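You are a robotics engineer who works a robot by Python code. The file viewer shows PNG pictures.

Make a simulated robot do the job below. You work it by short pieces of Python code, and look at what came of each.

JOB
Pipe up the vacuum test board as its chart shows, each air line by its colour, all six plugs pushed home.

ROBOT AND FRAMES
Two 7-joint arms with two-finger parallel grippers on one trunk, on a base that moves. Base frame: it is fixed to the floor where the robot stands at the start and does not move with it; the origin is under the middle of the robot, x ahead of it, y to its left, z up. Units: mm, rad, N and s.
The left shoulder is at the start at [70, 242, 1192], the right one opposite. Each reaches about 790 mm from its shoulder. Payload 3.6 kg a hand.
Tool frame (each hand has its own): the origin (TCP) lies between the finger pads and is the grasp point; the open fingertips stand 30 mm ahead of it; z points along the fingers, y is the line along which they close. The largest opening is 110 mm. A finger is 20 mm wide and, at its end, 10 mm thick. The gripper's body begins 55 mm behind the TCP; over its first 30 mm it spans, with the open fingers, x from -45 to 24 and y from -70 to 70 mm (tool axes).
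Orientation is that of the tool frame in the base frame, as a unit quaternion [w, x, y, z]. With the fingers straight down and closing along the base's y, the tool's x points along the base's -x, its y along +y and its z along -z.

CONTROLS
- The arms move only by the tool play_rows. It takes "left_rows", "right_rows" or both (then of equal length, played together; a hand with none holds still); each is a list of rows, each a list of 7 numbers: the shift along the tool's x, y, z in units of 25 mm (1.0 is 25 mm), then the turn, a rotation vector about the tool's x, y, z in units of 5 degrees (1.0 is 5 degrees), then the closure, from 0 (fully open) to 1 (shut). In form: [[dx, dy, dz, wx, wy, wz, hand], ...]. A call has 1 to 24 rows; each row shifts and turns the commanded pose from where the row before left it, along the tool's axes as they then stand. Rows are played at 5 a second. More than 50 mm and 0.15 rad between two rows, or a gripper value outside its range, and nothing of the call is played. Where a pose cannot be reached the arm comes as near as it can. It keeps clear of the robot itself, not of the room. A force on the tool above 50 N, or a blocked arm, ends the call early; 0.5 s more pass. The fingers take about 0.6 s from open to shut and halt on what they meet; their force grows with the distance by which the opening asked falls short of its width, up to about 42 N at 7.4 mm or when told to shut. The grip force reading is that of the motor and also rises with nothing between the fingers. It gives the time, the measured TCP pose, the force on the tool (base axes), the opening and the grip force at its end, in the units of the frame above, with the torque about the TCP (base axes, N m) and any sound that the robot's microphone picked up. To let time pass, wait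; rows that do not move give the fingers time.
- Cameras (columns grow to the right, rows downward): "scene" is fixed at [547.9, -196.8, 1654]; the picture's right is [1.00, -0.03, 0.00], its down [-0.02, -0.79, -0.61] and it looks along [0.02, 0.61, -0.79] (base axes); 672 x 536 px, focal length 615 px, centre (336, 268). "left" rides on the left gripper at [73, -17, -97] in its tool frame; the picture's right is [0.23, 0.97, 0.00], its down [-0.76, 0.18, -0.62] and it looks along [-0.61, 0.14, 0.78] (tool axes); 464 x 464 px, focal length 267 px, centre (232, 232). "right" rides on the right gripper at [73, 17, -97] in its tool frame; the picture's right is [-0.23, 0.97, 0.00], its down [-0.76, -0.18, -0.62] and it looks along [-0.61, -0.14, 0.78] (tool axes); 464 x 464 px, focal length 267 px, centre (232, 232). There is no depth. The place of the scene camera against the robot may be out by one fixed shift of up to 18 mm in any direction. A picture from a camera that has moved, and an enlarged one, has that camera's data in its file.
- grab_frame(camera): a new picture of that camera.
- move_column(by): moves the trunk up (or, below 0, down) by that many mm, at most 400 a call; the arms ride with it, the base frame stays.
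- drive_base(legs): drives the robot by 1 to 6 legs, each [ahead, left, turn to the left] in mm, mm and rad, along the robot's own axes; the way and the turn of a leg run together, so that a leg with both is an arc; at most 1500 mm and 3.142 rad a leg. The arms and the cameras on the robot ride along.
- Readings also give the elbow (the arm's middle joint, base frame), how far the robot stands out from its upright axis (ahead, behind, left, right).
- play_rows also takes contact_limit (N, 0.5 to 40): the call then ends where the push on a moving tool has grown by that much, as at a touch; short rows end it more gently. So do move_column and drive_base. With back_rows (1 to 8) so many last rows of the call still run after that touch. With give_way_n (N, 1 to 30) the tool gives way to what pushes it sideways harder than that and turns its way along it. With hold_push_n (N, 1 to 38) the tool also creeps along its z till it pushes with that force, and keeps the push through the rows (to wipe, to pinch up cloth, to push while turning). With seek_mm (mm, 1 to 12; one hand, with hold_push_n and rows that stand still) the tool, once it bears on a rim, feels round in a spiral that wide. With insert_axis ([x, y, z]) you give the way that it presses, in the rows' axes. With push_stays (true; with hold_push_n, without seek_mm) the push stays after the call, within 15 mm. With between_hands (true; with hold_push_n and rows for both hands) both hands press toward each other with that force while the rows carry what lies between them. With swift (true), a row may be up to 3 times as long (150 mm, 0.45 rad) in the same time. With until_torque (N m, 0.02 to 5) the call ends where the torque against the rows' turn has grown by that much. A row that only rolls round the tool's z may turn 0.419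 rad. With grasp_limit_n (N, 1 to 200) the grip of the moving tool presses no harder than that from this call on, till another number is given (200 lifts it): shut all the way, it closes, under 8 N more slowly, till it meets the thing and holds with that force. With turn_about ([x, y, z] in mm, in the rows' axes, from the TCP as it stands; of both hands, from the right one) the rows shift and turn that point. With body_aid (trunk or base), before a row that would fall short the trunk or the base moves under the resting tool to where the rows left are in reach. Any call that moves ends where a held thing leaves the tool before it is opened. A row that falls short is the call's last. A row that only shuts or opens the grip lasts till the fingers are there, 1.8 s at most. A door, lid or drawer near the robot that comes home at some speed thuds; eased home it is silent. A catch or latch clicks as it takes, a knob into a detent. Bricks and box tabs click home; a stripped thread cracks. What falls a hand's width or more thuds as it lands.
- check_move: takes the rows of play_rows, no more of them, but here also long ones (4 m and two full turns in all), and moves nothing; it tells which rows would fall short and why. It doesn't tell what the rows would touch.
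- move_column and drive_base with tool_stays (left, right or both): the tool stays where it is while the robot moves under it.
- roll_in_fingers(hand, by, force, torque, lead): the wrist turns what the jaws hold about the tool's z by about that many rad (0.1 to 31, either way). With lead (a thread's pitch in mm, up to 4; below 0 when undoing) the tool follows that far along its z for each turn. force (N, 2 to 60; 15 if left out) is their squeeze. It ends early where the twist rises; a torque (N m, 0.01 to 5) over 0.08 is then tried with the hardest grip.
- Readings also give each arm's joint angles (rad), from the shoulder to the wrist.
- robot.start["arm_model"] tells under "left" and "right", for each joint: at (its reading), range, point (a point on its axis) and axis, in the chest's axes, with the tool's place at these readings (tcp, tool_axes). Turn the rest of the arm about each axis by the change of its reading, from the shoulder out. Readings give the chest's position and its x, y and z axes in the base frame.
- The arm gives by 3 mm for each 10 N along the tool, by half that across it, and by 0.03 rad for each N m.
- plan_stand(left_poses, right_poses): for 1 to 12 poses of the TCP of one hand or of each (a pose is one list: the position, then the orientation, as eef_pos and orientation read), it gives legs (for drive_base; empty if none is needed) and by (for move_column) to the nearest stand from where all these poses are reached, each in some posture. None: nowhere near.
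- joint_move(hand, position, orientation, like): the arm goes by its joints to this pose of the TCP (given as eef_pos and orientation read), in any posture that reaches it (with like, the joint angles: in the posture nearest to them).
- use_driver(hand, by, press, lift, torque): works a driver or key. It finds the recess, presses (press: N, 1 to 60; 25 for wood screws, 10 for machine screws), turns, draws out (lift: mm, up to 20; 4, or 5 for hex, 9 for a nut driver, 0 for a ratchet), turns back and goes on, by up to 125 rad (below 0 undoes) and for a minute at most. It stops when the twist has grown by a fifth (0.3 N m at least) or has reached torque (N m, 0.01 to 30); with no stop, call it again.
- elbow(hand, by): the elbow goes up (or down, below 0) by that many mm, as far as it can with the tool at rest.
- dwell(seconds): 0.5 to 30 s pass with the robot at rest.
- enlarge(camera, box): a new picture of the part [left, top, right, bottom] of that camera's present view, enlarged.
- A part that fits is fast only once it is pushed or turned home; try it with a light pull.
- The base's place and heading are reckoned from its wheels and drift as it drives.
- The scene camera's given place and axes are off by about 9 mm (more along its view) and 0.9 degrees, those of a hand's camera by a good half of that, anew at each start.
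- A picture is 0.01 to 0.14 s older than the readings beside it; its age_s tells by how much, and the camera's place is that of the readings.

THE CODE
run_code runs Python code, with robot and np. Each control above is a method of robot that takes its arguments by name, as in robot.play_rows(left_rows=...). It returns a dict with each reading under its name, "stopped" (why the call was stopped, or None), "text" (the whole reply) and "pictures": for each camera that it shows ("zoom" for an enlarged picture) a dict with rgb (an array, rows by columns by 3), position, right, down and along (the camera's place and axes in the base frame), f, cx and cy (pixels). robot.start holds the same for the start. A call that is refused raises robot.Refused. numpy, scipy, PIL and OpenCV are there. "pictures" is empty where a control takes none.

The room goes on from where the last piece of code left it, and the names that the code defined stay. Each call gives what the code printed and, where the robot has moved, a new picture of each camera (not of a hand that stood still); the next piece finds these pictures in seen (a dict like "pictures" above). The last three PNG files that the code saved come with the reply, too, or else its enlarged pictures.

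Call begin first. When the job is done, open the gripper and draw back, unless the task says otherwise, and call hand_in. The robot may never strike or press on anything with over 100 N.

Request:
begin()

```text
The code runs in /workdir/runs/start0.
clock: 0.0
left_eef_pos: [313.8, 457.7, 1195.0]
left_orientation: [0.0, 0.0, 1.0, 0.0]
left_wrist_force: [0.6, 0.5, -0.1]
left_ft_torque: [0.02, -0.03, -0.01]
left_gripper_width: 109.9
left_grip_force: 0.0
left_joint angles: [0.471, 2.391, -0.286, 1.979, 2.854, -1.693, 0.599]
left_elbow: [24.2, 459.4, 1413.0]
right_eef_pos: [341.1, 64.8, 1233.5]
right_orientation: [-0.001, 0.0, 1.0, -0.001]
right_wrist_force: [0.8, 0.1, -0.1]
right_ft_torque: [-0.03, -0.04, -0.01]
right_gripper_width: 109.9
right_grip_force: 0.1
right_joint angles: [2.388, 0.03, -1.538, 1.548, -1.553, 1.995, -2.25]
right_elbow: [315.0, -223.0, 1388.9]
trunk travel left (down, up): [-308.0, 455.0]
robot x, y, heading: [1.2, -0.2, 0.003]
stands out: [402.0, 270.0, 534.0, 299.0]
chest position: [51.4, -0.2, 1194.4]
chest axes: [[0.99, 0.0, -0.1408], [0.0, 1.0, -0.0002], [0.1408, 0.0002, 0.99]]
at 0 s; pictures: scene, right, left
```

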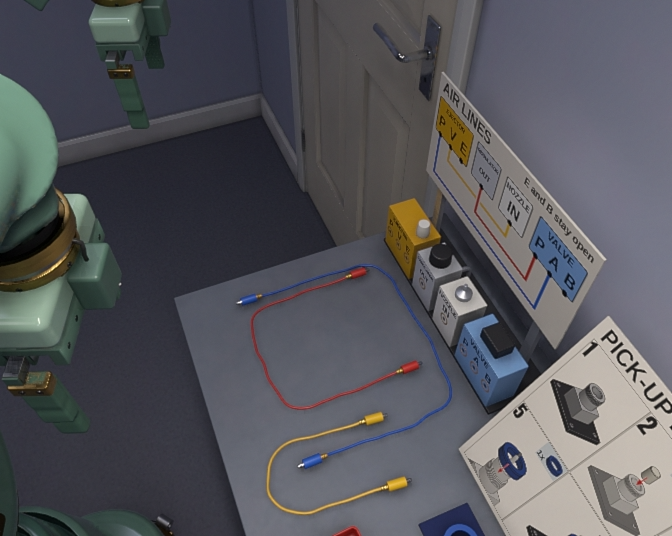

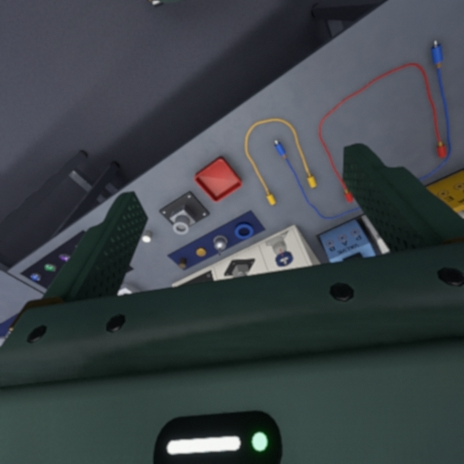

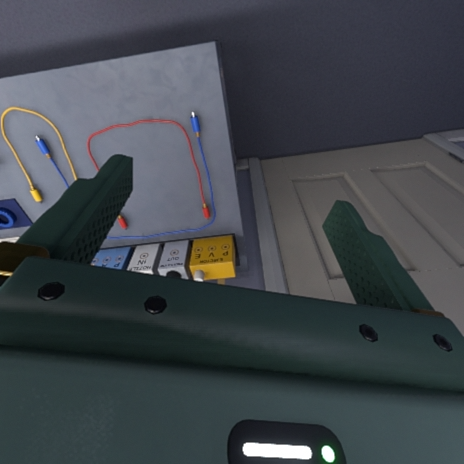

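```python
from PIL import Image
import json
def save(p,name): Image.fromarray(np.asarray(p['rgb']).astype('uint8')).save(name)
print(robot.start.keys())
print(robot.start['arm_model'])
for k,p in robot.start['pictures'].items(): print(k,{a:b for a,b in p.items() if a!='rgb'})
a=robot.enlarge(camera='scene',box=[410,60,620,350]); save(a['pictures']['zoom'],'z1.png')
b=robot.enlarge(camera='scene',box=[370,180,550,420]); save(b['pictures']['zoom'],'z2.png')
c=robot.enlarge(camera='scene',box=[210,240,470,530]); save(c['pictures']['zoom'],'z3.png')
print(a['text'])
```

```text
dict_keys(['stopped', 'text', 'clock', 'left_eef_pos', 'left_orientation', 'left_wrist_force', 'left_ft_torque', 'left_gripper_width', 'left_grip_force', 'left_joint angles', 'left_elbow', 'right_eef_pos', 'right_orientation', 'right_wrist_force', 'right_ft_torque', 'right_gripper_width', 'right_grip_force', 'right_joint angles', 'right_elbow', 'trunk travel left (down, up)', 'robot x, y, heading', 'stands out', 'chest position', 'chest axes', 'pictures', 'arm_model'])
{'left': {'at': [0.47072, 2.39145, -0.28711, 1.98008, 2.85379, -1.69349, 0.59795], 'range': [[-1.15192, 2.96706], [-0.40143, 2.56563], [-2.56563, 2.56563], [0.03491, 2.51327], [-2.86234, 2.86234], [-2.86234, 2.86234], [-3.00197, 3.00197]], 'point': [[19.5, 173.4, 0.2], [19.5, 241.4, 0.3], [-11.6, 305.2, 61.3], [-56.6, 460.1, 211.4], [37.3, 473.3, 230.2], [232.4, 457.4, 226.7], [240.2, 457.4, 172.3]], 'axis': [[0.0, -1.0, -0.0002], [0.8911, -0.0001, 0.4538], [0.332, -0.6816, -0.6521], [0.0444, 0.7018, -0.711], [-0.9965, 0.0812, 0.0179], [-0.5526, -0.7161, 0.4264], [-0.1411, 0.0, 0.99]], 'slides': [False, False, False, False, False, False, False], 'tcp': [259.2, 457.4, 38.6], 'tool_axes': [[-0.99, -0.0008, -0.1411], [-0.0008, 1.0, -0.0001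], [0.1411, 0.0, -0.99]]}, 'right': {'at': [2.38831, 0.02932, -1.53694, 1.54793, -1.55334, 1.99561, -2.2499], 'range': [[-1.15192, 2.96706], [-0.40143, 2.56563], [-2.56563, 2.56563], [0.03491, 2.51327], [-2.86234, 2.86234], [-2.86234, 2.86234], [-3.00197, 3.00197]], 'point': [[19.5, -173.9, 0.2], [19.5, -242.0, 0.2], [83.5, -244.7, 68.4], [232.6, -222.0, 229.0], [253.5, -131.6, 255.9], [255.7, 63.9, 268.0], [263.4, 63.9, 213.5]], 'axis': [[0.0, -1.0, -0.0002], [0.7297, 0.0002, -0.6837], [0.6834, -0.0295, 0.7294], [-0.73, -0.034, 0.6826], [0.011, 0.998, 0.0614], [-0.5972, 0.544, -0.5894], [0.1401, 0.0005, -0.9901]], 'slides': [False, False, False, False, False, False, False], 'tcp': [282.3, 64.0, 79.8], 'tool_axes': [[-0.9901, -0.0002, -0.1401], [-0.0003, 1.0, 0.0004], [0.1401, 0.0005, -0.9901]]}}
scene {'position': array([ 547.9, -196.8, 1654. ]), 'right': array([ 0.9995, -0.0301,  0.    ]), 'down': array([-0.0238, -0.7918, -0.6103]), 'along': array([ 0.0184,  0.61  , -0.7922]), 'f': 615.3, 'cx': 336.0, 'cy': 268.0, 'age_s': 0.078}
right {'position': array([ 270.4,   79.8, 1330.1]), 'right': array([ 0.2273,  0.9738, -0.0016]), 'down': array([ 0.7612, -0.1767,  0.6239]), 'along': array([ 0.6074, -0.1431, -0.7814]), 'f': 267.4, 'cx': 232.0, 'cy': 232.0, 'age_s': 0.091}
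left {'position': array([ 239.4,  441.2, 1292. ]), 'right': array([-2.285e-01,  9.736e-01, -5.000e-04]), 'down': array([0.7608, 0.1788, 0.6239]), 'along': array([ 0.6075,  0.1421, -0.7816]), 'f': 267.4, 'cx': 232.0, 'cy': 232.0, 'age_s': 0.109}
1.85 times; it has an f, cx and cy of its own
at 0 s; pictures: z1.png, z2.png, z3.png
```

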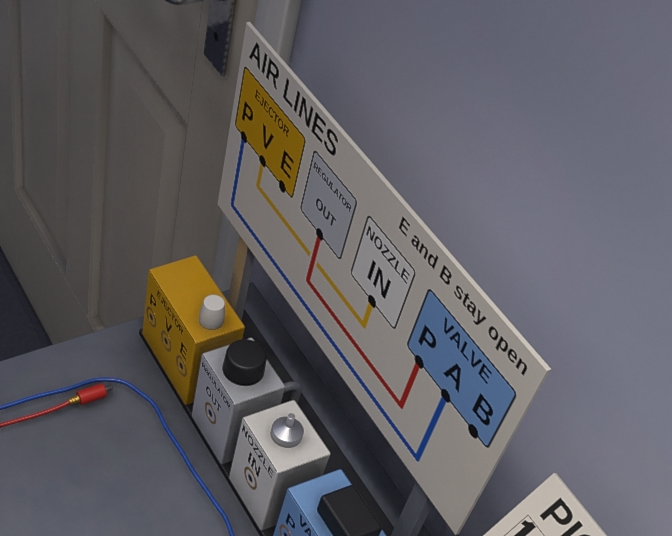

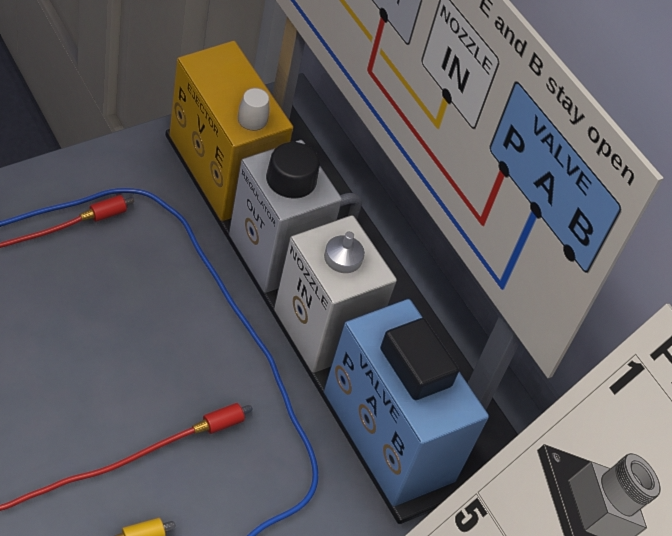

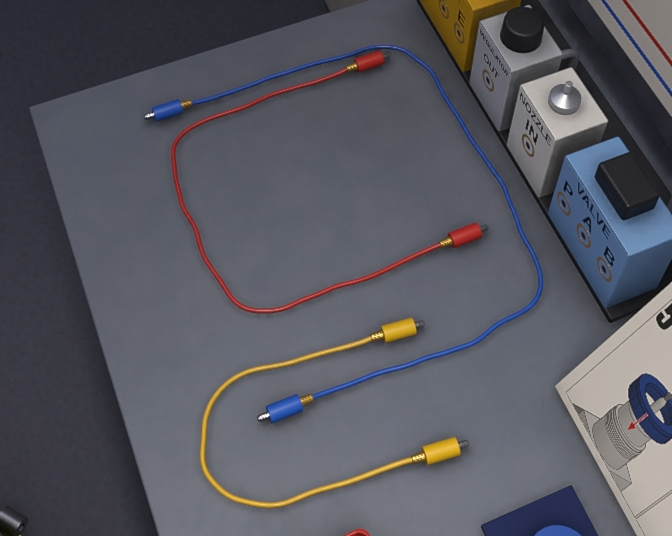

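```python
from scipy.spatial.transform import Rotation as R
np.set_printoptions(precision=2,suppress=True,linewidth=160)
def ray(p,u,v):
    d=np.array(p['along'])+np.array(p['right'])*(u-p['cx'])/p['f']+np.array(p['down'])*(v-p['cy'])/p['f']
    return np.array(p['position'],float),d/np.linalg.norm(d)
def tri(*obs):
    A=np.zeros((3,3));b=np.zeros(3);rs=[ray(*o) for o in obs]
    for o,d in rs:
        M=np.eye(3)-np.outer(d,d);A+=M;b+=M@o
    x=np.linalg.solve(A,b)
    return x,[round(float(np.linalg.norm(np.cross(x-o,d))),1) for o,d in rs]
def onz(p,u,v,z):
    o,d=ray(p,u,v);return o+d*(z-o[2])/d[2]
def proj(p,x):
    r=np.array(x,float)-p['position'];z=r@p['along']
    return np.array([p['cx']+p['f']*(r@p['right'])/z,p['cy']+p['f']*(r@p['down'])/z])
S0=robot.start['pictures']['scene'];L0=robot.start['pictures']['left'];R0=robot.start['pictures']['right']
Z1,Z2,Z3=a['pictures']['zoom'],b['pictures']['zoom'],c['pictures']['zoom']
l1=robot.enlarge(camera='left',box=[0,60,250,310])['pictures']['zoom'];save(l1,'z1.png')
r1=robot.enlarge(camera='right',box=[220,30,464,274])['pictures']['zoom'];save(r1,'z2.png')
print(l1['rgb'].shape)
print('table corner',tri((S0,175,298),(L0,216,41)))
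print('blue1',tri((S0,249,299),(L0,195,123),(R0,437,55)))
print('red1',tri((S0,356,272),(L0,207,212),(R0,441,150)))
print('red2',tri((S0,409,368),(L0,122,221),(R0,349,196)))
print('blue2',tri((S0,312,461),(L0,43,147),(R0,281,150)))
print('y2',tri((S0,397,484),(L0,35,194),(R0,271,199)))
print('y1',tri((S0,374,418),(R0,311,182)))
```

```text
(464, 464, 3)
table corner (array([278.52, 425.27, 767.01]), [6.5, 6.5])
blue1 (array([406.35, 413.41, 774.08]), [9.6, 5.5, 6.9])
red1 (array([598.1 , 468.96, 769.06]), [7.4, 4.5, 8.7])
red2 (array([672.19, 275.35, 768.92]), [7.9, 6.1, 9.6])
blue2 (array([516.36, 127.68, 773.48]), [6.4, 4.8, 8.4])
y2 (array([635.86,  89.72, 772.29]), [7.7, 6.0, 9.5])
y1 (array([617.68, 198.61, 748.21]), [4.2, 4.2])
at 0 s; pictures: z1.png, z2.png
```

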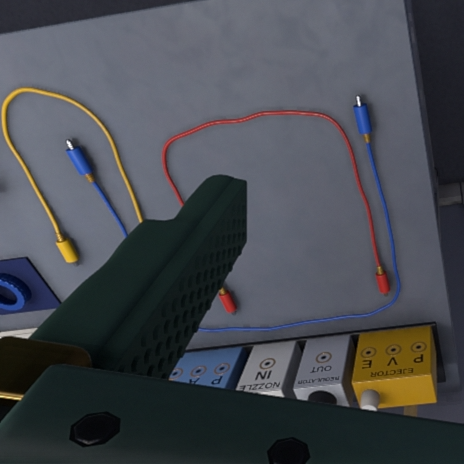

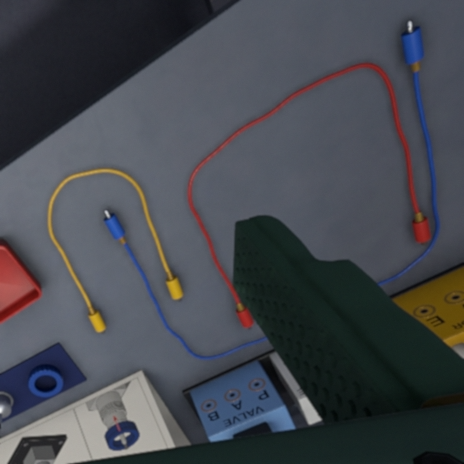

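```python
for n,uv in dict(c=(175,298),e=(245,534),far=(383,235),b1=(385,238),b2=(490,413),b3=(500,408)).items(): print(n,onz(S0,*uv,765))
for n,uv in dict(c=(216,41),e=(0,78),far=(243,250)).items(): print('L',n,onz(L0,*uv,765))
for n,uv in dict(e1=(0,263),e=(385,0)).items(): print('R',n,onz(R0,*uv,765))
print('EP',tri((Z2,180,115),(l1,417,347)))
print('EV',tri((Z2,198,143),(l1,393,350),(r1,455,299)))
print('EE',tri((Z2,216,173),(l1,368,353),(r1,425,312)))
print('OUT',tri((Z2,251,231),(l1,323,357)))
print('IN',tri((Z2,300,310),(l1,268,363)))
print('VP',tri((Z2,344,379),(l1,222,368),(r1,256,385)))
print('VA',tri((Z2,367,418),(l1,199,370),(r1,233,395)))
print('VB',tri((Z2,392,458),(l1,177,372),(r1,210,405)))
print(robot.start['text'])
```

```text
c [283.68 429.72 765.  ]
e [430.29  32.3  765.  ]
far [660.3  564.26 765.  ]
b1 [663.52 556.67 765.  ]
b2 [797.64 198.18 765.  ]
b3 [814.67 205.96 765.  ]
L c [272.79 422.36 765.  ]
L e [409.26  68.95 765.  ]
L far [702.05 579.56 765.  ]
R e1 [ 668.41 -725.48  765.  ]
R e [303.29 322.04 765.  ]
EP (array([664.52, 524.74, 814.27]), [4.8, 4.8])
EV (array([673.32, 497.57, 811.34]), [7.2, 5.1, 8.0])
EE (array([684.16, 466.74, 812.43]), [7.2, 5.3, 8.8])
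OUT (array([708.35, 407.51, 815.47]), [4.2, 4.2])
IN (array([736.07, 337.03, 814.77]), [3.6, 3.6])
VP (array([755.51, 280.42, 811.56]), [7.2, 5.5, 9.1])
VA (array([766.58, 250.47, 811.24]), [7.0, 5.9, 9.4])
VB (array([778.92, 220.72, 809.82]), [6.8, 5.9, 9.2])
clock: 0.0
left_eef_pos: [313.8, 457.7, 1195.0]
left_orientation: [0.0, 0.0, 1.0, 0.0]
left_wrist_force: [0.6, 0.5, -0.1]
left_ft_torque: [0.02, -0.03, -0.01]
left_gripper_width: 109.9
left_grip_force: 0.0
left_joint angles: [0.471, 2.391, -0.286, 1.979, 2.854, -1.693, 0.599]
left_elbow: [24.2, 459.4, 1413.0]
right_eef_pos: [341.1, 64.8, 1233.5]
right_orientation: [-0.001, 0.0, 1.0, -0.001]
right_wrist_force: [0.8, 0.1, -0.1]
right_ft_torque: [-0.03, -0.04, -0.01]
right_gripper_width: 109.9
right_grip_force: 0.1
right_joint angles: [2.388, 0.03, -1.538, 1.548, -1.553, 1.995, -2.25]
right_elbow: [315.0, -223.0, 1388.9]
trunk travel left (down, up): [-308.0, 455.0]
robot x, y, heading: [1.2, -0.2, 0.003]
stands out: [402.0, 270.0, 534.0, 299.0]
chest position: [51.4, -0.2, 1194.4]
chest axes: [[0.99, 0.0, -0.1408], [0.0, 1.0, -0.0002], [0.1408, 0.0002, 0.99]]
at 0 s; pictures: none, as the robot has not moved
```

```python
TH=np.radians(20.6)
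U=np.array([np.cos(TH),np.sin(TH),0]);V=np.array([-np.sin(TH),np.cos(TH),0]);W=np.array([0,0,1.])
def B(u,v,z): return U*u+V*v+W*z
def uvz(x): x=np.array(x); return np.array([x@U,x@V,x[2]])
def Rtool(yaw=0,tilt=0,roll=0):
    # yaw (deg) from board heading; tilt: fingers lean forward
    R0_=np.array([[-1,0,0],[0,1,0],[0,0,-1.]])
    return R.from_euler('z',TH+np.radians(yaw)).as_matrix()@R.from_euler('x',np.radians(roll)).as_matrix()@R.from_euler('y',-np.radians(tilt)).as_matrix()@R0_
def quat(M):
    q=R.from_matrix(M).as_quat();return [float(q[3]),float(q[0]),float(q[1]),float(q[2])]
def mat(q): return R.from_quat([q[1],q[2],q[3],q[0]]).as_matrix()
def pose(p,M): return [float(x) for x in p]+quat(M)
print(Rtool(0,20))
ps=[pose(B(780,257,835),Rtool(0,20)),pose(B(780,-35,835),Rtool(0,20)),pose(B(627,-140,790),Rtool(0,20)),pose(B(535,244,790),Rtool(180,20)),pose(B(535,-62,790),Rtool(180,20))]
for kw in (dict(left_poses=ps),dict(right_poses=ps),dict(left_poses=[ps[0],ps[3]],right_poses=[ps[1],ps[2],ps[4]])):
    r=robot.plan_stand(**kw);print(r['text'])
save(robot.enlarge(camera='scene',box=[0,380,260,536])['pictures']['zoom'],'z1.png')
save(robot.enlarge(camera='right',box=[120,0,400,200])['pictures']['zoom'],'z2.png')
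print(uvz(onz(S0,165,523,60)),uvz(onz(S0,120,512,250)))
print(uvz(onz(R0,315,10,0)),uvz(onz(R0,156,3,30)),uvz(onz(R0,85,152,0)),uvz(onz(R0,118,163,0)))
```

```text
[[-0.88 -0.35  0.32]
 [-0.33  0.94  0.12]
 [-0.34  0.   -0.94]]
legs: [[150.0, 0.0, 0.0]]
by: -100.0
legs: [[75.0, 225.0, 0.0], [0.0, 0.0, 0.524]]
by: -200.0
legs: [[150.0, 150.0, 0.0], [0.0, 0.0, 0.262]]
by: -100.0
[214.98 181.82  60.  ] [155.58 175.9  250.  ]
[435.36 255.97   0.  ] [  86.85 -230.98   30.  ] [ 306.39 -948.99    0.  ] [ 441.66 -854.32    0.  ]
at 0 s; pictures: scene, z1.png, z2.png
```

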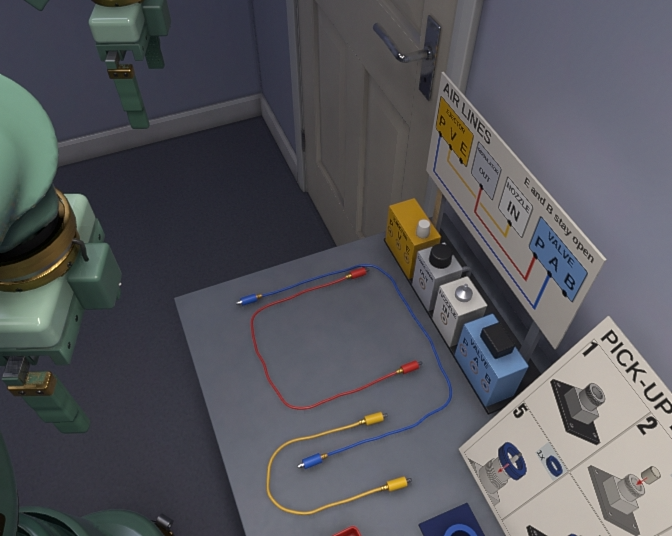

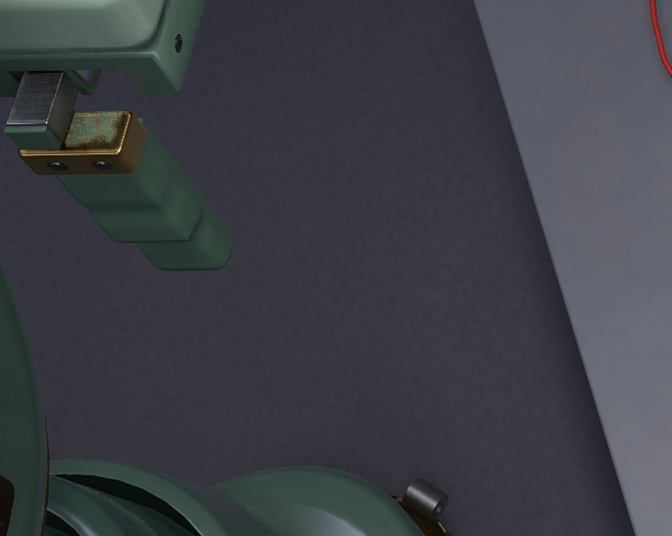

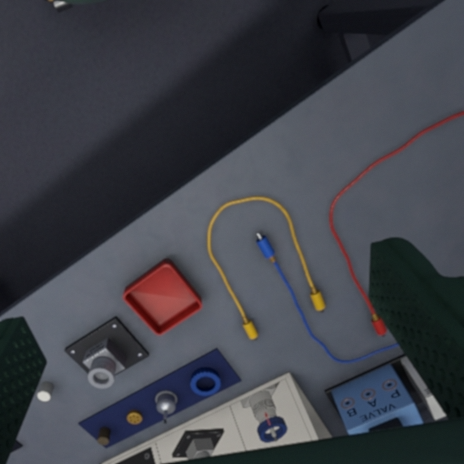

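```python
ST=dict(robot.start); GR={'left':0.0,'right':0.0}
def upd(r):
    for k,v in r.items():
        if k not in('pictures',): ST[k]=v
    return r
def cur(h='left'): return np.array(ST[h+'_eef_pos'],float),mat(ST[h+'_orientation'])
def mkrows(p0,M0,p1,M1,g,step=30,ang=6,n=None,tip=None):
    tip=np.zeros(3) if tip is None else np.array(tip,float)
    rv=R.from_matrix(M0.T@M1).as_rotvec()
    a0=p0+M0@tip;a1=p1+M1@tip
    if n is None: n=int(max(1,np.ceil(np.linalg.norm(p1-p0)/step),np.ceil(np.degrees(np.linalg.norm(rv))/ang)))
    rows=[];p=p0.copy();M=M0.copy()
    for i in range(1,n+1):
        Mn=M0@R.from_rotvec(rv*i/n).as_matrix();pn=a0+(a1-a0)*i/n-Mn@tip
        rows.append([float(x) for x in M.T@(pn-p)/25]+[float(x) for x in np.degrees(rv/n)/5]+[float(g)])
        p,M=pn,Mn
    return rows
def ypr(M):
    X=R.from_euler('z',-TH).as_matrix()@M@np.array([[-1,0,0],[0,1,0],[0,0,-1.]]).T
    e=R.from_matrix(X).as_euler('ZXY',degrees=True);return np.array([e[0],-e[2],e[1]])
def show(h='left'):
    p,M=cur(h)
    print(h,'uvz',uvz(p),'yaw,tilt,roll',ypr(M),'F',uvz(ST[h+'_wrist_force']),'w',ST[h+'_gripper_width'],'gf',ST[h+'_grip_force'],'q',np.array(ST[h+'_joint angles']),'elb',uvz(ST[h+'_elbow']),'stop',ST['stopped'])
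def play(h,rows,**kw):
    r=None
    for i in range(0,len(rows),24):
        r=upd(robot.play_rows(**{h+'_rows':rows[i:i+24]},**kw))
        if r['stopped']: print('STOP',r['stopped']);break
    return r
def goto(p,M=None,h='left',g=None,step=30,ang=6,**kw):
    p0,M0=cur(h)
    if M is None: M=M0
    if g is not None: GR[h]=g
    return play(h,mkrows(p0,M0,np.array(p,float),M,GR[h],step,ang),**kw)
def chk(p,M,h='left'):
    p0,M0=cur(h);rows=mkrows(p0,M0,np.array(p,float),M,GR[h])
    if len(rows)>24: rows=mkrows(p0,M0,np.array(p,float),M,GR[h],n=24)
    print(robot.check_move(**{h+'_rows':rows})['text'])
Md=mat([0,0,1,0])
chk([250,-380,1150],Md,'right')
chk([300,-300,1180],Md,'right')
```

```text
right hand would fall short: row 15, 16 (row 15: joint 7 at its end (1 is at the shoulder); short by 26.0 mm and 0.0 rad; another posture of the arm reaches the last pose; with body_aid the robot looks for a place from which the rows are in reach)
every row is in reach
at 0 s; pictures: scene
```

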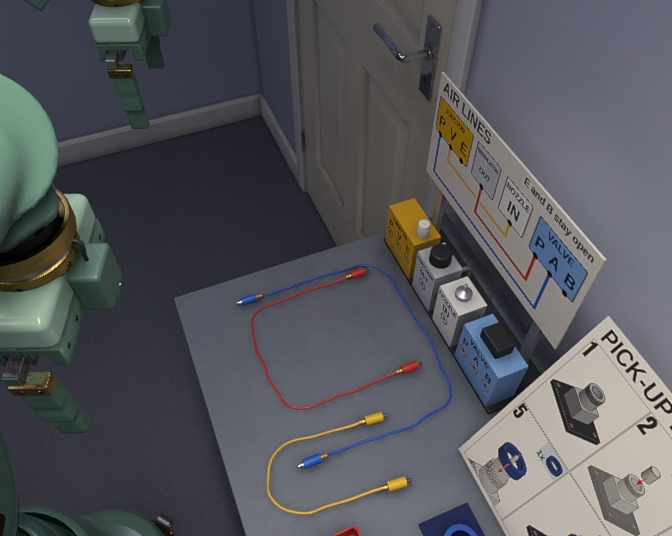

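```python
goto([300,-300,1200],Md,'right');show('right')
t=B(140,-60,0)
r=upd(robot.drive_base(legs=[[0,0,float(TH)-0.003],[139,-60,0]],contact_limit=15));print(r['text'])
```

```text
right uvz [ 173.79 -386.88 1198.3 ] yaw,tilt,roll [-20.49  -0.11   0.34] F [ 1.01  0.69 -0.8 ] w 109.9 gf 0.1 q [ 2.58  1.25 -1.74  2.26 -1.84  2.41 -2.96] elb [ -40.12 -548.99 1286.2 ] stop None
clock: 9.8
left_eef_pos: [289.3, 533.8, 1195.8]
left_orientation: [-0.001, -0.177, 0.984, 0.0]
left_wrist_force: [0.6, -0.7, 0.3]
left_ft_torque: [0.03, 0.04, 0.0]
left_gripper_width: 109.9
left_grip_force: 0.0
left_joint angles: [0.471, 2.391, -0.288, 1.979, 2.854, -1.695, 0.599]
left_elbow: [17.4, 434.3, 1410.5]
right_eef_pos: [539.9, -180.8, 1200.0]
right_orientation: [-0.001, -0.178, 0.984, 0.001]
right_wrist_force: [0.2, 0.5, 0.6]
right_ft_torque: [0.01, 0.01, 0.05]
right_gripper_width: 109.9
right_grip_force: 0.1
right_joint angles: [2.576, 1.246, -1.744, 2.264, -1.845, 2.409, -2.96]
right_elbow: [486.6, -446.4, 1283.0]
trunk travel left (down, up): [-308.0, 455.0]
robot x, y, heading: [156.3, -7.1, 0.355]
stands out: [371.0, 313.0, 533.0, 595.0]
chest position: [203.9, 13.9, 1193.9]
chest axes: [[0.9276, 0.3459, -0.1412], [-0.3494, 0.937, -0.0001], [0.1323, 0.0494, 0.99]]
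at 10 s; pictures: scene, right, left
```

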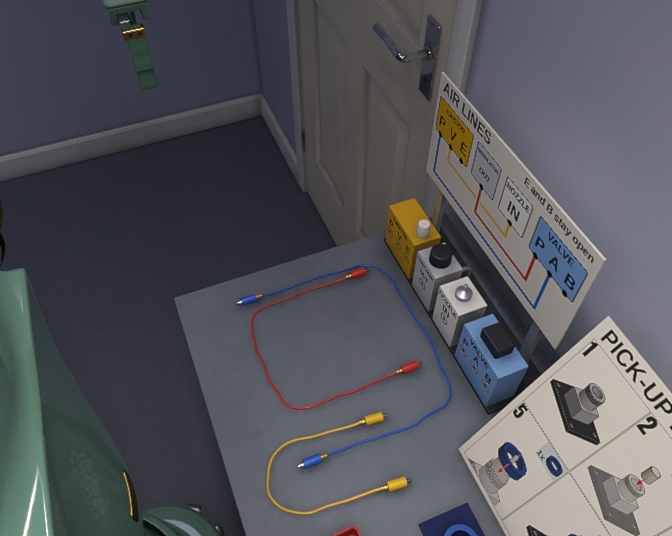

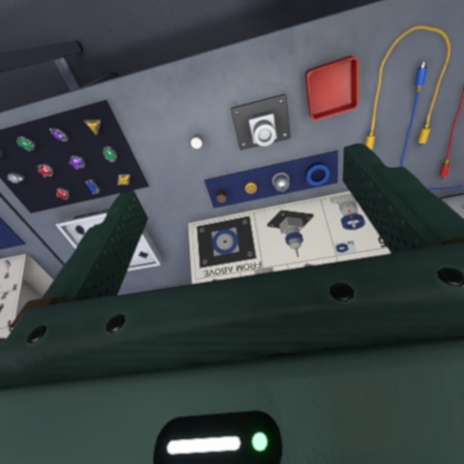

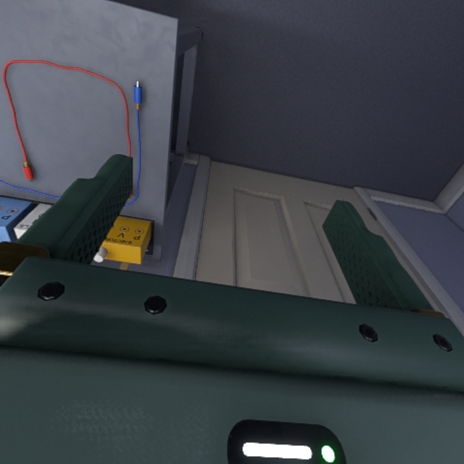

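```python
r=upd(robot.move_column(by=-100));print(r['text'])
show()
chk(B(620,150,950),Rtool(0,20))
```

```text
clock: 11.6
left_eef_pos: [288.1, 533.2, 1096.5]
left_orientation: [0.002, -0.178, 0.984, -0.001]
left_wrist_force: [0.3, -0.3, 0.1]
left_ft_torque: [-0.01, 0.05, 0.02]
left_gripper_width: 109.9
left_grip_force: 0.1
left_joint angles: [0.749, 2.384, -0.377, 2.07, 2.855, -1.765, 0.641]
left_elbow: [12.2, 438.3, 1296.6]
right_eef_pos: [537.5, -180.7, 1100.0]
right_orientation: [0.0, -0.177, 0.984, -0.001]
right_wrist_force: [0.2, -0.3, 0.0]
right_ft_torque: [-0.02, -0.01, -0.01]
right_gripper_width: 109.9
right_grip_force: 0.2
right_joint angles: [2.382, 1.299, -1.316, 2.361, -1.925, 2.62, -2.979]
right_elbow: [524.6, -438.6, 1157.3]
trunk travel left (down, up): [-208.0, 555.0]
robot x, y, heading: [156.1, -7.1, 0.357]
stands out: [370.0, 313.0, 536.0, 601.0]
chest position: [234.3, 25.8, 1096.1]
chest axes: [[0.9096, 0.3392, -0.24], [-0.3494, 0.937, -0.0001], [0.2249, 0.0839, 0.9708]]
left uvz [ 457.28  397.74 1096.5 ] yaw,tilt,roll [-0.09  0.21 -0.15] F [ 0.18 -0.39  0.1 ] w 109.9 gf 0.1 q [ 0.75  2.38 -0.38  2.07  2.85 -1.76  0.64] elb [ 165.63  405.98 1296.6 ] stop None
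every row is in reach
at 12 s; pictures: scene, right, left
```

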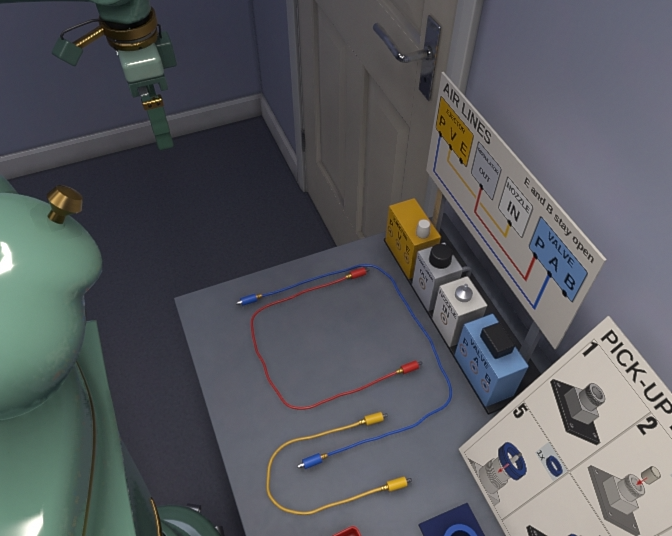

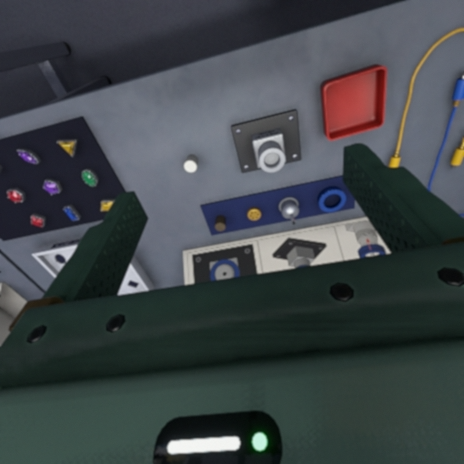

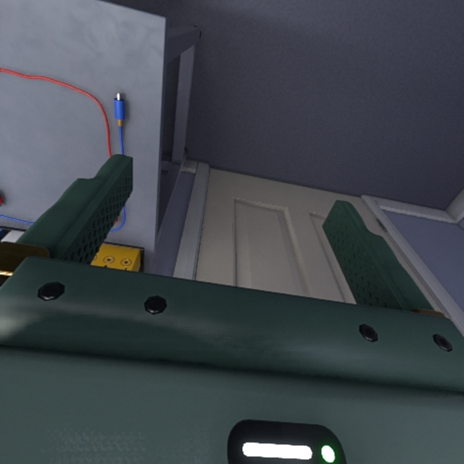

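```python
goto(B(640,200,930),Rtool(0,25));show()
VIEWS=[]
def snap(h='left',box=None,name=None):
    r=robot.grab_frame(camera=h) if box is None else robot.enlarge(camera=h,box=[int(x) for x in box])
    p=dict(r['pictures'][h if box is None else 'zoom'])
    if h!='scene': p['tp'],p['tM']=cur(h)
    if name: save(p,name)
    return p
v0=snap('left',[60,60,340,340],'z1.png');VIEWS.append(v0)
print({k:v for k,v in v0.items() if k!='rgb'})
```

```text
left uvz [639.97 198.53 929.1 ] yaw,tilt,roll [ 0.33 24.59  0.28] F [-0.11 -0.28 -0.1 ] w 109.9 gf 0.0 q [-0.42  2.35  0.51  2.25  1.64 -0.96  1.62] elb [ 412.39  394.85 1254.6 ] stop None
{'position': array([435.1, 357.7, 987. ]), 'right': array([-0.54,  0.84, -0.09]), 'down': array([0.34, 0.32, 0.88]), 'along': array([ 0.77,  0.45, -0.46]), 'f': 443.1, 'cx': 285.0, 'cy': 285.0, 'age_s': 0.083, 'tp': array([529.2, 411. , 929.1]), 'tM': array([[-0.85, -0.36,  0.39],
       [-0.32,  0.93,  0.15],
       [-0.42,  0.  , -0.91]])}
at 14 s; pictures: scene, left, z1.png
```

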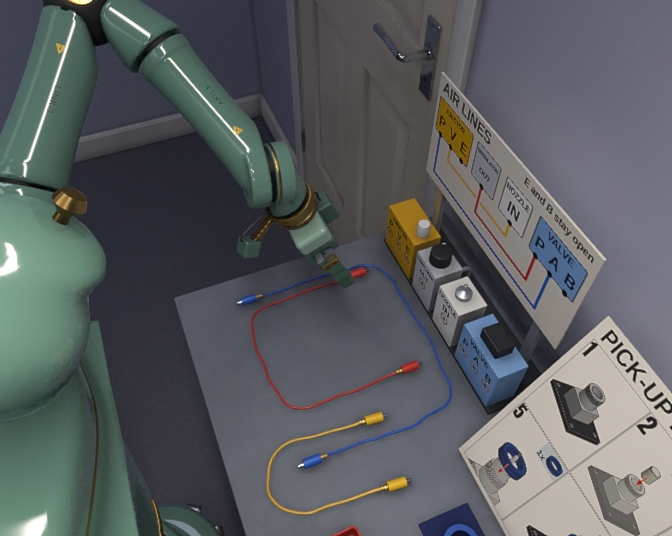

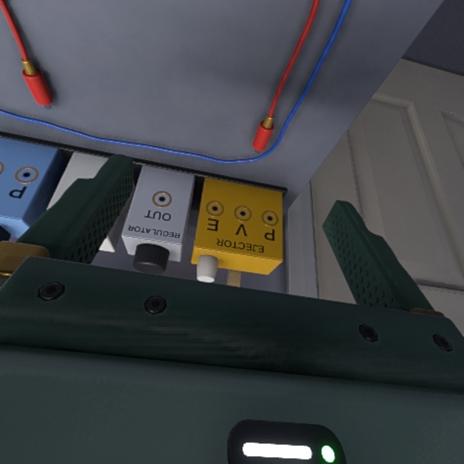

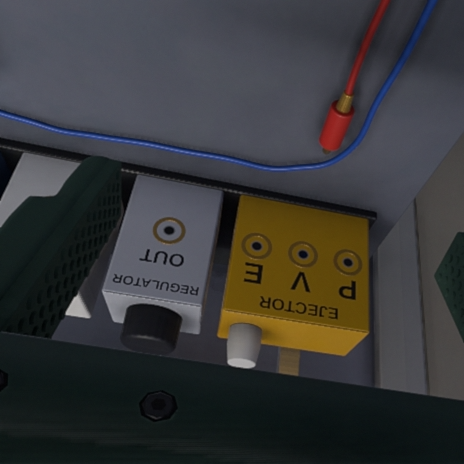

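```python
_=snap('left',[203,174,283,254],'z1.png')
_=snap('left',[0,40,80,120],'z2.png')
_=snap('scene',[285,405,425,505],'z3.png')
```

```text
at 14 s; pictures: z1.png, z2.png, z3.png
```

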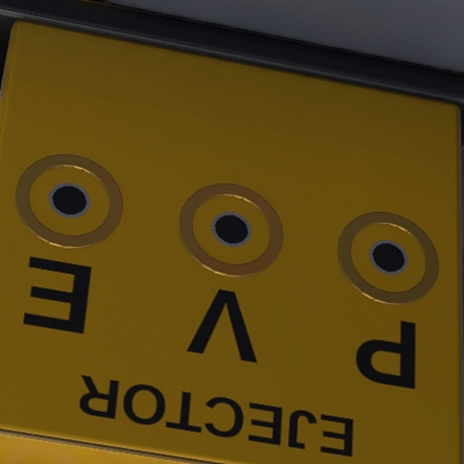

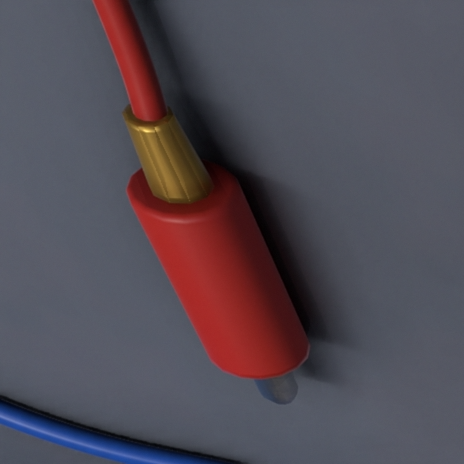

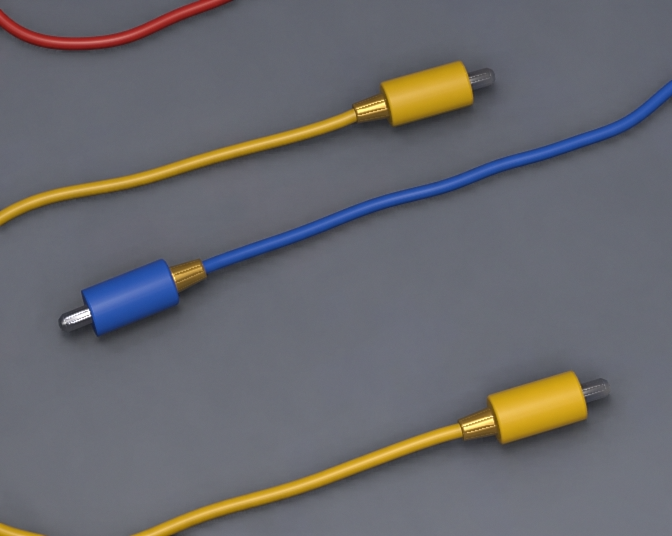

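```python
import cv2
from scipy import ndimage as ndi
PORT0={'EP':[664.5,524.7,813],'EV':[674.5,496,812],'EE':[685,466.7,812],'OUT':[708.4,407.5,813],'IN':[735,337,813],'VP':[755.5,280.4,811.6],'VA':[766.6,250.5,811],'VB':[778.9,220.7,810]}
PORT={k:np.array(v,float) for k,v in PORT0.items()}
full=snap('left')
for k,v in PORT.items(): print(k,proj(full,v))
def blobs(p,rad):
    im=np.asarray(p['rgb']).astype(float);g=cv2.GaussianBlur(im.max(2),(0,0),1.0)
    out=[]
    bg=ndi.grey_closing(g,size=(int(rad*3.2),)*2)
    m=(g<0.45*bg)
    lab,n=ndi.label(m)
    for i in range(1,n+1):
        yy,xx=np.nonzero(lab==i);A=len(xx)
        if A<0.3*np.pi*rad**2 or A>2.2*np.pi*rad**2: continue
        C=np.cov(np.vstack([xx,yy]));fill=A/(4*np.pi*np.sqrt(np.linalg.det(C)));ev=np.linalg.eigvalsh(C)
        if fill<0.96 or ev[0]/ev[1]<0.2: continue
        out.append((xx.mean()+0.5,yy.mean()+0.5,2*np.sqrt(ev[1])))
    return out
def findports(h='left',tol=8):
    full=snap(h);res={}
    for k,x in PORT.items():
        uv=proj(full,x);d=(x-full['position'])@full['along']
        if d<30 or not(15<uv[0]<449 and 10<uv[1]<290): continue
        s=int(max(78,45*267/d));l=int(np.clip(uv[0]-s/2,0,464-s));t=int(np.clip(uv[1]-s/2,0,464-s))
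        z=snap(h,[l,t,l+s,t+s]);uz=proj(z,x);rad=3.4*z['f']/d
        bl=blobs(z,rad)
        if not bl: continue
        b=min(bl,key=lambda b:np.hypot(b[0]-uz[0],b[1]-uz[1]));e=np.hypot(b[0]-uz[0],b[1]-uz[1])*d/z['f']
        if e<tol: res[k]=dict(xy=((b[0]-z['cx'])/z['f'],(b[1]-z['cy'])/z['f']),cam={a:z[a] for a in('position','right','down','along')},tp=z['tp'],tM=z['tM'],e=e,r=b[2]*d/z['f'])
    return res
o=findports(tol=15)
for k,v in o.items(): print(k,np.array(v['xy'])*267.4+232,v['e'],v['r'])
print(repr(full['right']),full['right'][0],full['position'][0],ST['left_orientation'])
```

```text
EP [257.25 213.92]
EV [233.55 208.3 ]
EE [208.42 203.21]
OUT [154.36 193.99]
IN [ 86.26 180.89]
VP [ 28.36 168.24]
VA [ -3.71 161.48]
VB [-36.23 154.89]
EV [242.9  213.54] 13.060004347608054 3.5007663396165833
EE [214.98 208.55] 10.140892729789874 3.5290597661358833
OUT [162.12 199.08] 10.827629178429405 3.6342041098716873
VP [ 26.6  174.85] 7.464947200209117 4.168545803839339
array([-0.54,  0.84, -0.09]) -0.5406 435.1 [0.209, -0.177, 0.961, 0.041]
at 14 s; pictures: 033_zoom.png, 034_zoom.png, 035_zoom.png
```

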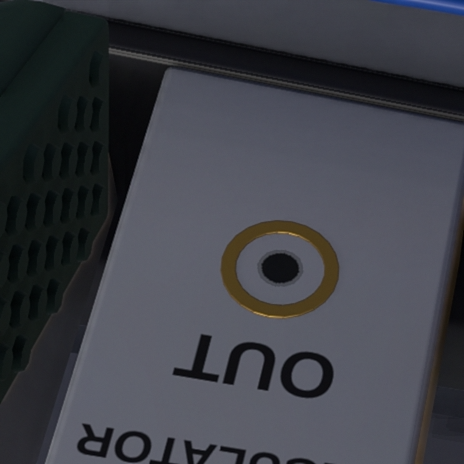

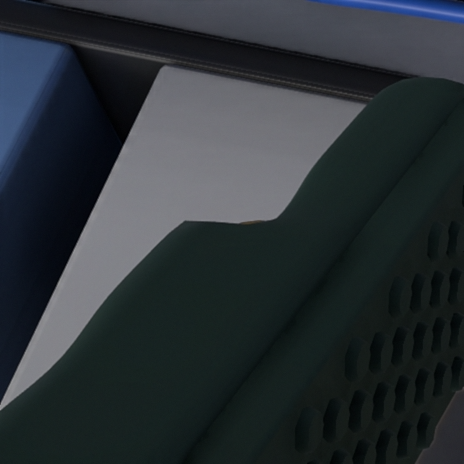

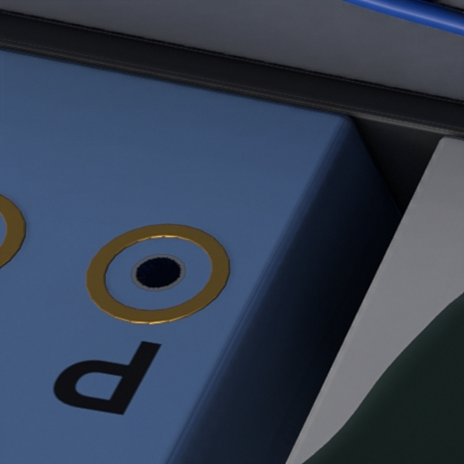

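```python
OBS=[o]
for k in PORT: PORT[k]=PORT[k]+B(0,6,2)
plan=[((700,240,880),(0,25,0)),((700,250,880),(-35,25,0)),((700,170,880),(35,25,0)),((690,130,860),(0,35,0)),((690,60,870),(0,25,20)),((700,0,870),(0,25,0)),((700,40,880),(-35,25,0)),((690,-40,880),(25,25,0)),((640,60,900),(0,25,-20))]
for p,a in plan:
    r=goto(B(*p),Rtool(*a));show()
    if r['stopped']: break
    o=findports(tol=13);OBS.append(o);print({k:round(v['e'],1) for k,v in o.items()})
_=snap('left',name='z1.png')
```

```text
left uvz [697.72 242.73 876.9 ] yaw,tilt,roll [-0.51 25.13  0.13] F [0.35 0.08 0.5 ] w 109.9 gf 0.0 q [-0.64  2.31  0.52  2.    1.54 -0.83  1.4 ] elb [ 438.6   402.62 1210.  ] stop None
{'EP': np.float64(7.2), 'EV': np.float64(2.4), 'EE': np.float64(2.8)}
left uvz [702.78 249.38 882.5 ] yaw,tilt,roll [-34.87  25.17  -0.11] F [-0.26  0.74  0.  ] w 109.9 gf 0.0 q [-0.7   2.15  0.62  1.87  1.95 -0.78  0.29] elb [ 414.31  436.33 1179.  ] stop None
{'EP': np.float64(2.5), 'EV': np.float64(7.6), 'EE': np.float64(11.1), 'OUT': np.float64(10.7)}
left uvz [698.53 171.28 880.1 ] yaw,tilt,roll [35.   25.06  0.24] F [-0.67 -0.07  0.3 ] w 109.9 gf 0.0 q [-0.89  2.55  0.85  1.92  1.72 -1.37  2.35] elb [ 502.4   335.59 1196.4 ] stop None
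{'EP': np.float64(7.1), 'EV': np.float64(12.8)}
left uvz [692.03 127.57 859.  ] yaw,tilt,roll [ 0.1  34.73 -0.2 ] F [ 0.46 -0.49  0.2 ] w 109.9 gf 0.1 q [-0.99  2.46  0.88  2.1   1.18 -1.18  2.05] elb [ 492.77  359.72 1166.2 ] stop None
{'EE': np.float64(12.1), 'OUT': np.float64(11.8), 'IN': np.float64(8.0), 'VA': np.float64(12.3)}
left uvz [690.37  97.86 865.7 ] yaw,tilt,roll [ 0.72 30.47  9.26] F [-0.01  0.54  0.1 ] w 109.9 gf 0.0 q [-1.16  2.56  1.14  2.02  1.45 -1.57  2.02] elb [ 518.    332.19 1132.  ] stop None
{'IN': np.float64(11.4)}
left uvz [690.37  97.86 864.7 ] yaw,tilt,roll [ 0.69 30.56  9.13] F [-0.39 -0.18  0.3 ] w 109.9 gf 0.0 q [-1.16  2.56  1.14  2.02  1.45 -1.57  2.02] elb [ 520.22  329.   1131.3 ] stop None
{'IN': np.float64(11.6)}
left uvz [700.59  38.36 883.2 ] yaw,tilt,roll [-35.4   24.67   0.06] F [ 0.18 -0.39 -0.3 ] w 109.9 gf 0.1 q [-1.08  2.56  1.13  1.88  1.65 -1.05  1.05] elb [ 519.58  333.84 1147.7 ] stop None
{'IN': np.float64(6.5), 'VP': np.float64(5.0), 'VA': np.float64(7.0), 'VB': np.float64(9.5)}
left uvz [699.31  32.96 882.7 ] yaw,tilt,roll [-29.7   25.05  -0.21] F [0.25 0.66 0.4 ] w 109.9 gf 0.1 q [-1.15  2.56  1.22  1.89  1.6  -1.15  1.23] elb [ 521.12  327.7  1136.  ] stop None
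{'IN': np.float64(6.6), 'VP': np.float64(4.4), 'VA': np.float64(6.3), 'VB': np.float64(8.7)}
left uvz [640.18  60.96 900.4 ] yaw,tilt,roll [ -0.01  24.84 -20.24] F [-0.5   0.08 -0.6 ] w 109.9 gf 0.0 q [-1.01  2.38  1.06  2.21  1.36 -0.98  1.99] elb [ 480.44  379.21 1164.6 ] stop None
{'IN': np.float64(9.0), 'VP': np.float64(5.6), 'VA': np.float64(5.7), 'VB': np.float64(6.8)}
at 27 s; pictures: scene, left, z1.png
```

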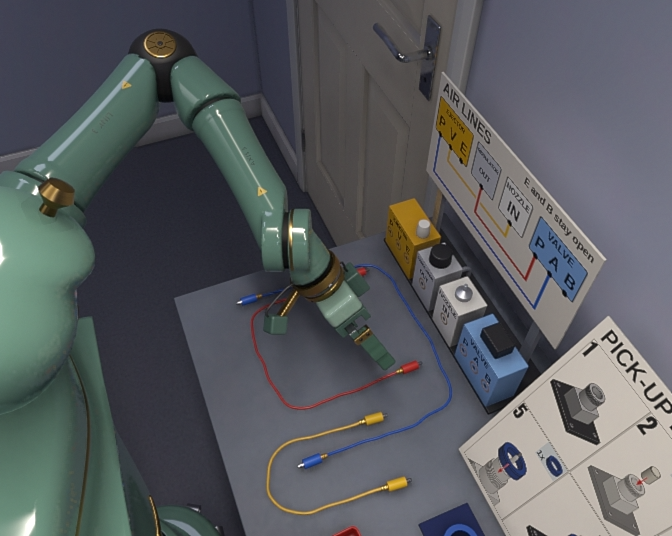

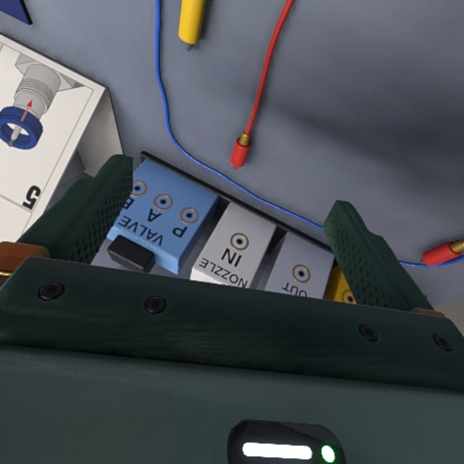

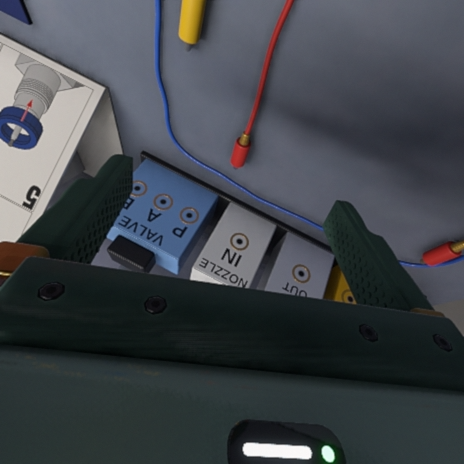

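```python
from scipy.optimize import least_squares
def camM(c): return np.array([c['right'],c['down'],c['along']],float).T
def ortho(M):
    u,s,vt=np.linalg.svd(M);return u@vt
def bundle(OBS,prior=1.0,verbose=True):
    names=[k for k in PORT if sum(k in o for o in OBS)>=2]
    data=[(i,k,v) for i,o in enumerate(OBS) for k,v in o.items() if k in names]
    def res(x,raw=False):
        dR=R.from_rotvec(x[3:6]).as_matrix();out=[]
        for i,k,v in data:
            Mc=ortho(camM(v['cam']));pc=np.array(v['cam']['position'])+Mc@x[:3];Mc=Mc@dR
            j=names.index(k);q=Mc.T@(x[6+3*j:9+3*j]-pc)
            out+=[q[0]-v['xy'][0]*q[2],q[1]-v['xy'][1]*q[2]]
        if raw: return np.array(out).reshape(-1,2)
        return np.r_[np.array(out)/0.2,prior*x[:3]/4,prior*x[3:6]/0.008]
    x0=np.r_[np.zeros(6),np.concatenate([PORT[k] for k in names])]
    s=least_squares(res,x0,loss='soft_l1',x_scale=np.r_[[1]*3,[.003]*3,[1]*(len(x0)-6)])
    cov=np.linalg.inv(s.jac.T@s.jac);sd=np.sqrt(np.diag(cov));x=s.x
    print('dt',x[:3],sd[:3],'dr deg',np.degrees(x[3:6]),np.degrees(sd[3:6]))
    for j,k in enumerate(names): print(k,uvz(x[6+3*j:9+3*j]),sd[6+3*j:9+3*j])
    rr=res(x,True);print('rms',np.sqrt((rr**2).mean()))
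    if verbose:
        for (i,k,v),e in zip(data,rr): print(i,k,e,end='; ')
    return x[:6],{k:x[6+3*j:9+3*j] for j,k in enumerate(names)}
CAL,PP=bundle(OBS)
```

```text
dt [-5.39  7.96 -3.1 ] [0.89 1.54 0.56] dr deg [ 1.64 -0.07  0.18] [0.27 0.18 0.15]
EP [814.06 255.19 811.61] [0.62 0.62 0.79]
EV [825.88 225.69 805.57] [1.38 2.03 1.32]
EE [782.95 196.57 831.48] [0.51 0.67 0.75]
OUT [782.82 138.81 832.25] [0.38 0.66 0.85]
IN [785.01  66.06 831.8 ] [1.93 0.87 1.28]
VP [781.49   5.9  834.42] [1.62 0.66 1.47]
VA [781.35 -25.48 834.4 ] [1.31 0.63 1.26]
VB [788.19 -60.6  830.47] [3.69 1.13 2.3 ]
rms 2.6697523610594343
0 EV [-11.58   0.08]; 0 EE [-0.07 -0.32]; 0 OUT [-0.06 -0.47]; 0 VP [ 0.14 -1.07]; 1 EP [-11.05  -2.52]; 1 EV [-4.17 -0.98]; 1 EE [-0.21  0.49]; 2 EP [ 0.15 -0.01]; 2 EV [11.86 -0.09]; 2 EE [0.12 0.11]; 2 OUT [0.06 0.92]; 3 EP [0.04 1.16]; 3 EV [0.25 2.63]; 4 EE [ 0.27 -0.16]; 4 OUT [ 0.08 -0.01]; 4 IN [ 1.18 -0.14]; 4 VA [0.13 0.1 ]; 5 IN [-0.1   0.13]; 6 IN [-0.35  0.15]; 7 IN [-0.42 -0.65]; 7 VP [-1.19 -0.21]; 7 VA [-1.39 -0.25]; 7 VB [-0.35  0.03]; 8 IN [ 1.33 -0.04]; 8 VP [0.45 0.4 ]; 8 VA [0.08 0.33]; 8 VB [0.47 0.53]; 9 IN [-0.04  0.19]; 9 VP [-0.27  0.17]; 9 VA [ 0.01 -0.1 ]; 9 VB [ 0.12 -0.53];
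at 27 s; pictures: none, as the robot has not moved
```

```python
def corr(c,cal=None):
    cal=CAL if cal is None else cal
    Mc=ortho(camM(c));pc=np.array(c['position'])+Mc@cal[:3];Mc=Mc@R.from_rotvec(cal[3:6]).as_matrix()
    d=dict(c);d.update(position=pc,right=Mc[:,0],down=Mc[:,1],along=Mc[:,2]);return d
for k,v in dict(EP=259,EV=228,EE=196.6,OUT=138.8,IN=66,VP=5.9,VA=-25.5,VB=-57).items(): PORT[k]=B(782,v,832)
def reassoc(OBS):
    N=[]
    for o in OBS:
        n={}
        for v in o.values():
            c=corr(v['cam']);c.update(f=1,cx=0,cy=0);oo,d=ray(c,*v['xy'])
            ds={k:np.linalg.norm(np.cross(x-oo,d)) for k,x in PORT.items()};k=min(ds,key=ds.get)
            if ds[k]<7: n[k]=v
            else: print('drop',k,ds[k])
        N.append(n)
    return N
OBS=reassoc(OBS)
CAL,PP=bundle(OBS)
```

```text
dt [-4.88  6.13 -2.8 ] [0.58 1.19 0.53] dr deg [1.37 0.04 0.23] [0.18 0.12 0.14]
EP [783.58 261.37 829.3 ] [0.81 0.51 1.4 ]
EV [782.69 229.54 830.89] [0.4  0.42 0.69]
EE [782.94 197.61 830.79] [0.34 0.44 0.7 ]
OUT [783.07 139.77 831.16] [0.43 0.47 0.78]
IN [785.91  66.91 830.43] [1.83 0.76 1.27]
VP [783.15   6.16 832.52] [1.82 0.49 1.47]
VA [782.46 -25.14 832.73] [1.48 0.43 1.36]
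VB [789.22 -60.1  829.14] [2.43 0.64 1.73]
rms 0.5080140964095687
0 EV [-0.11  0.03]; 0 EE [-0.12 -0.3 ]; 0 OUT [-0.15 -0.57]; 0 VP [ 0.15 -0.86]; 1 EP [-0.07  0.5 ]; 1 EV [0.03 1.21]; 1 EE [-0.09  0.92]; 2 EP [ 0.   -0.99]; 2 EV [ 0.02 -0.03]; 2 EE [0.14 0.1 ]; 2 OUT [0.08 0.66]; 3 EV [ 0.12 -0.38]; 3 EE [-0.01 -0.99]; 4 EE [0.38 0.06]; 4 OUT [ 0.15 -0.01]; 4 IN [ 1.34 -0.05]; 4 VA [0.18 0.11]; 5 IN [-0.23  0.07]; 6 IN [-0.48  0.1 ]; 7 IN [-0.34 -0.68]; 7 VP [-1.18 -0.32]; 7 VA [-1.39 -0.48]; 7 VB [-0.24 -0.05]; 8 IN [ 1.34 -0.05]; 8 VP [0.35 0.32]; 8 VA [0.03 0.14]; 8 VB [0.55 0.51]; 9 IN [0.   0.39]; 9 VP [-0.37  0.26]; 9 VA [-0.03 -0.01]; 9 VB [ 0.03 -0.17];
at 27 s; pictures: none, as the robot has not moved
```

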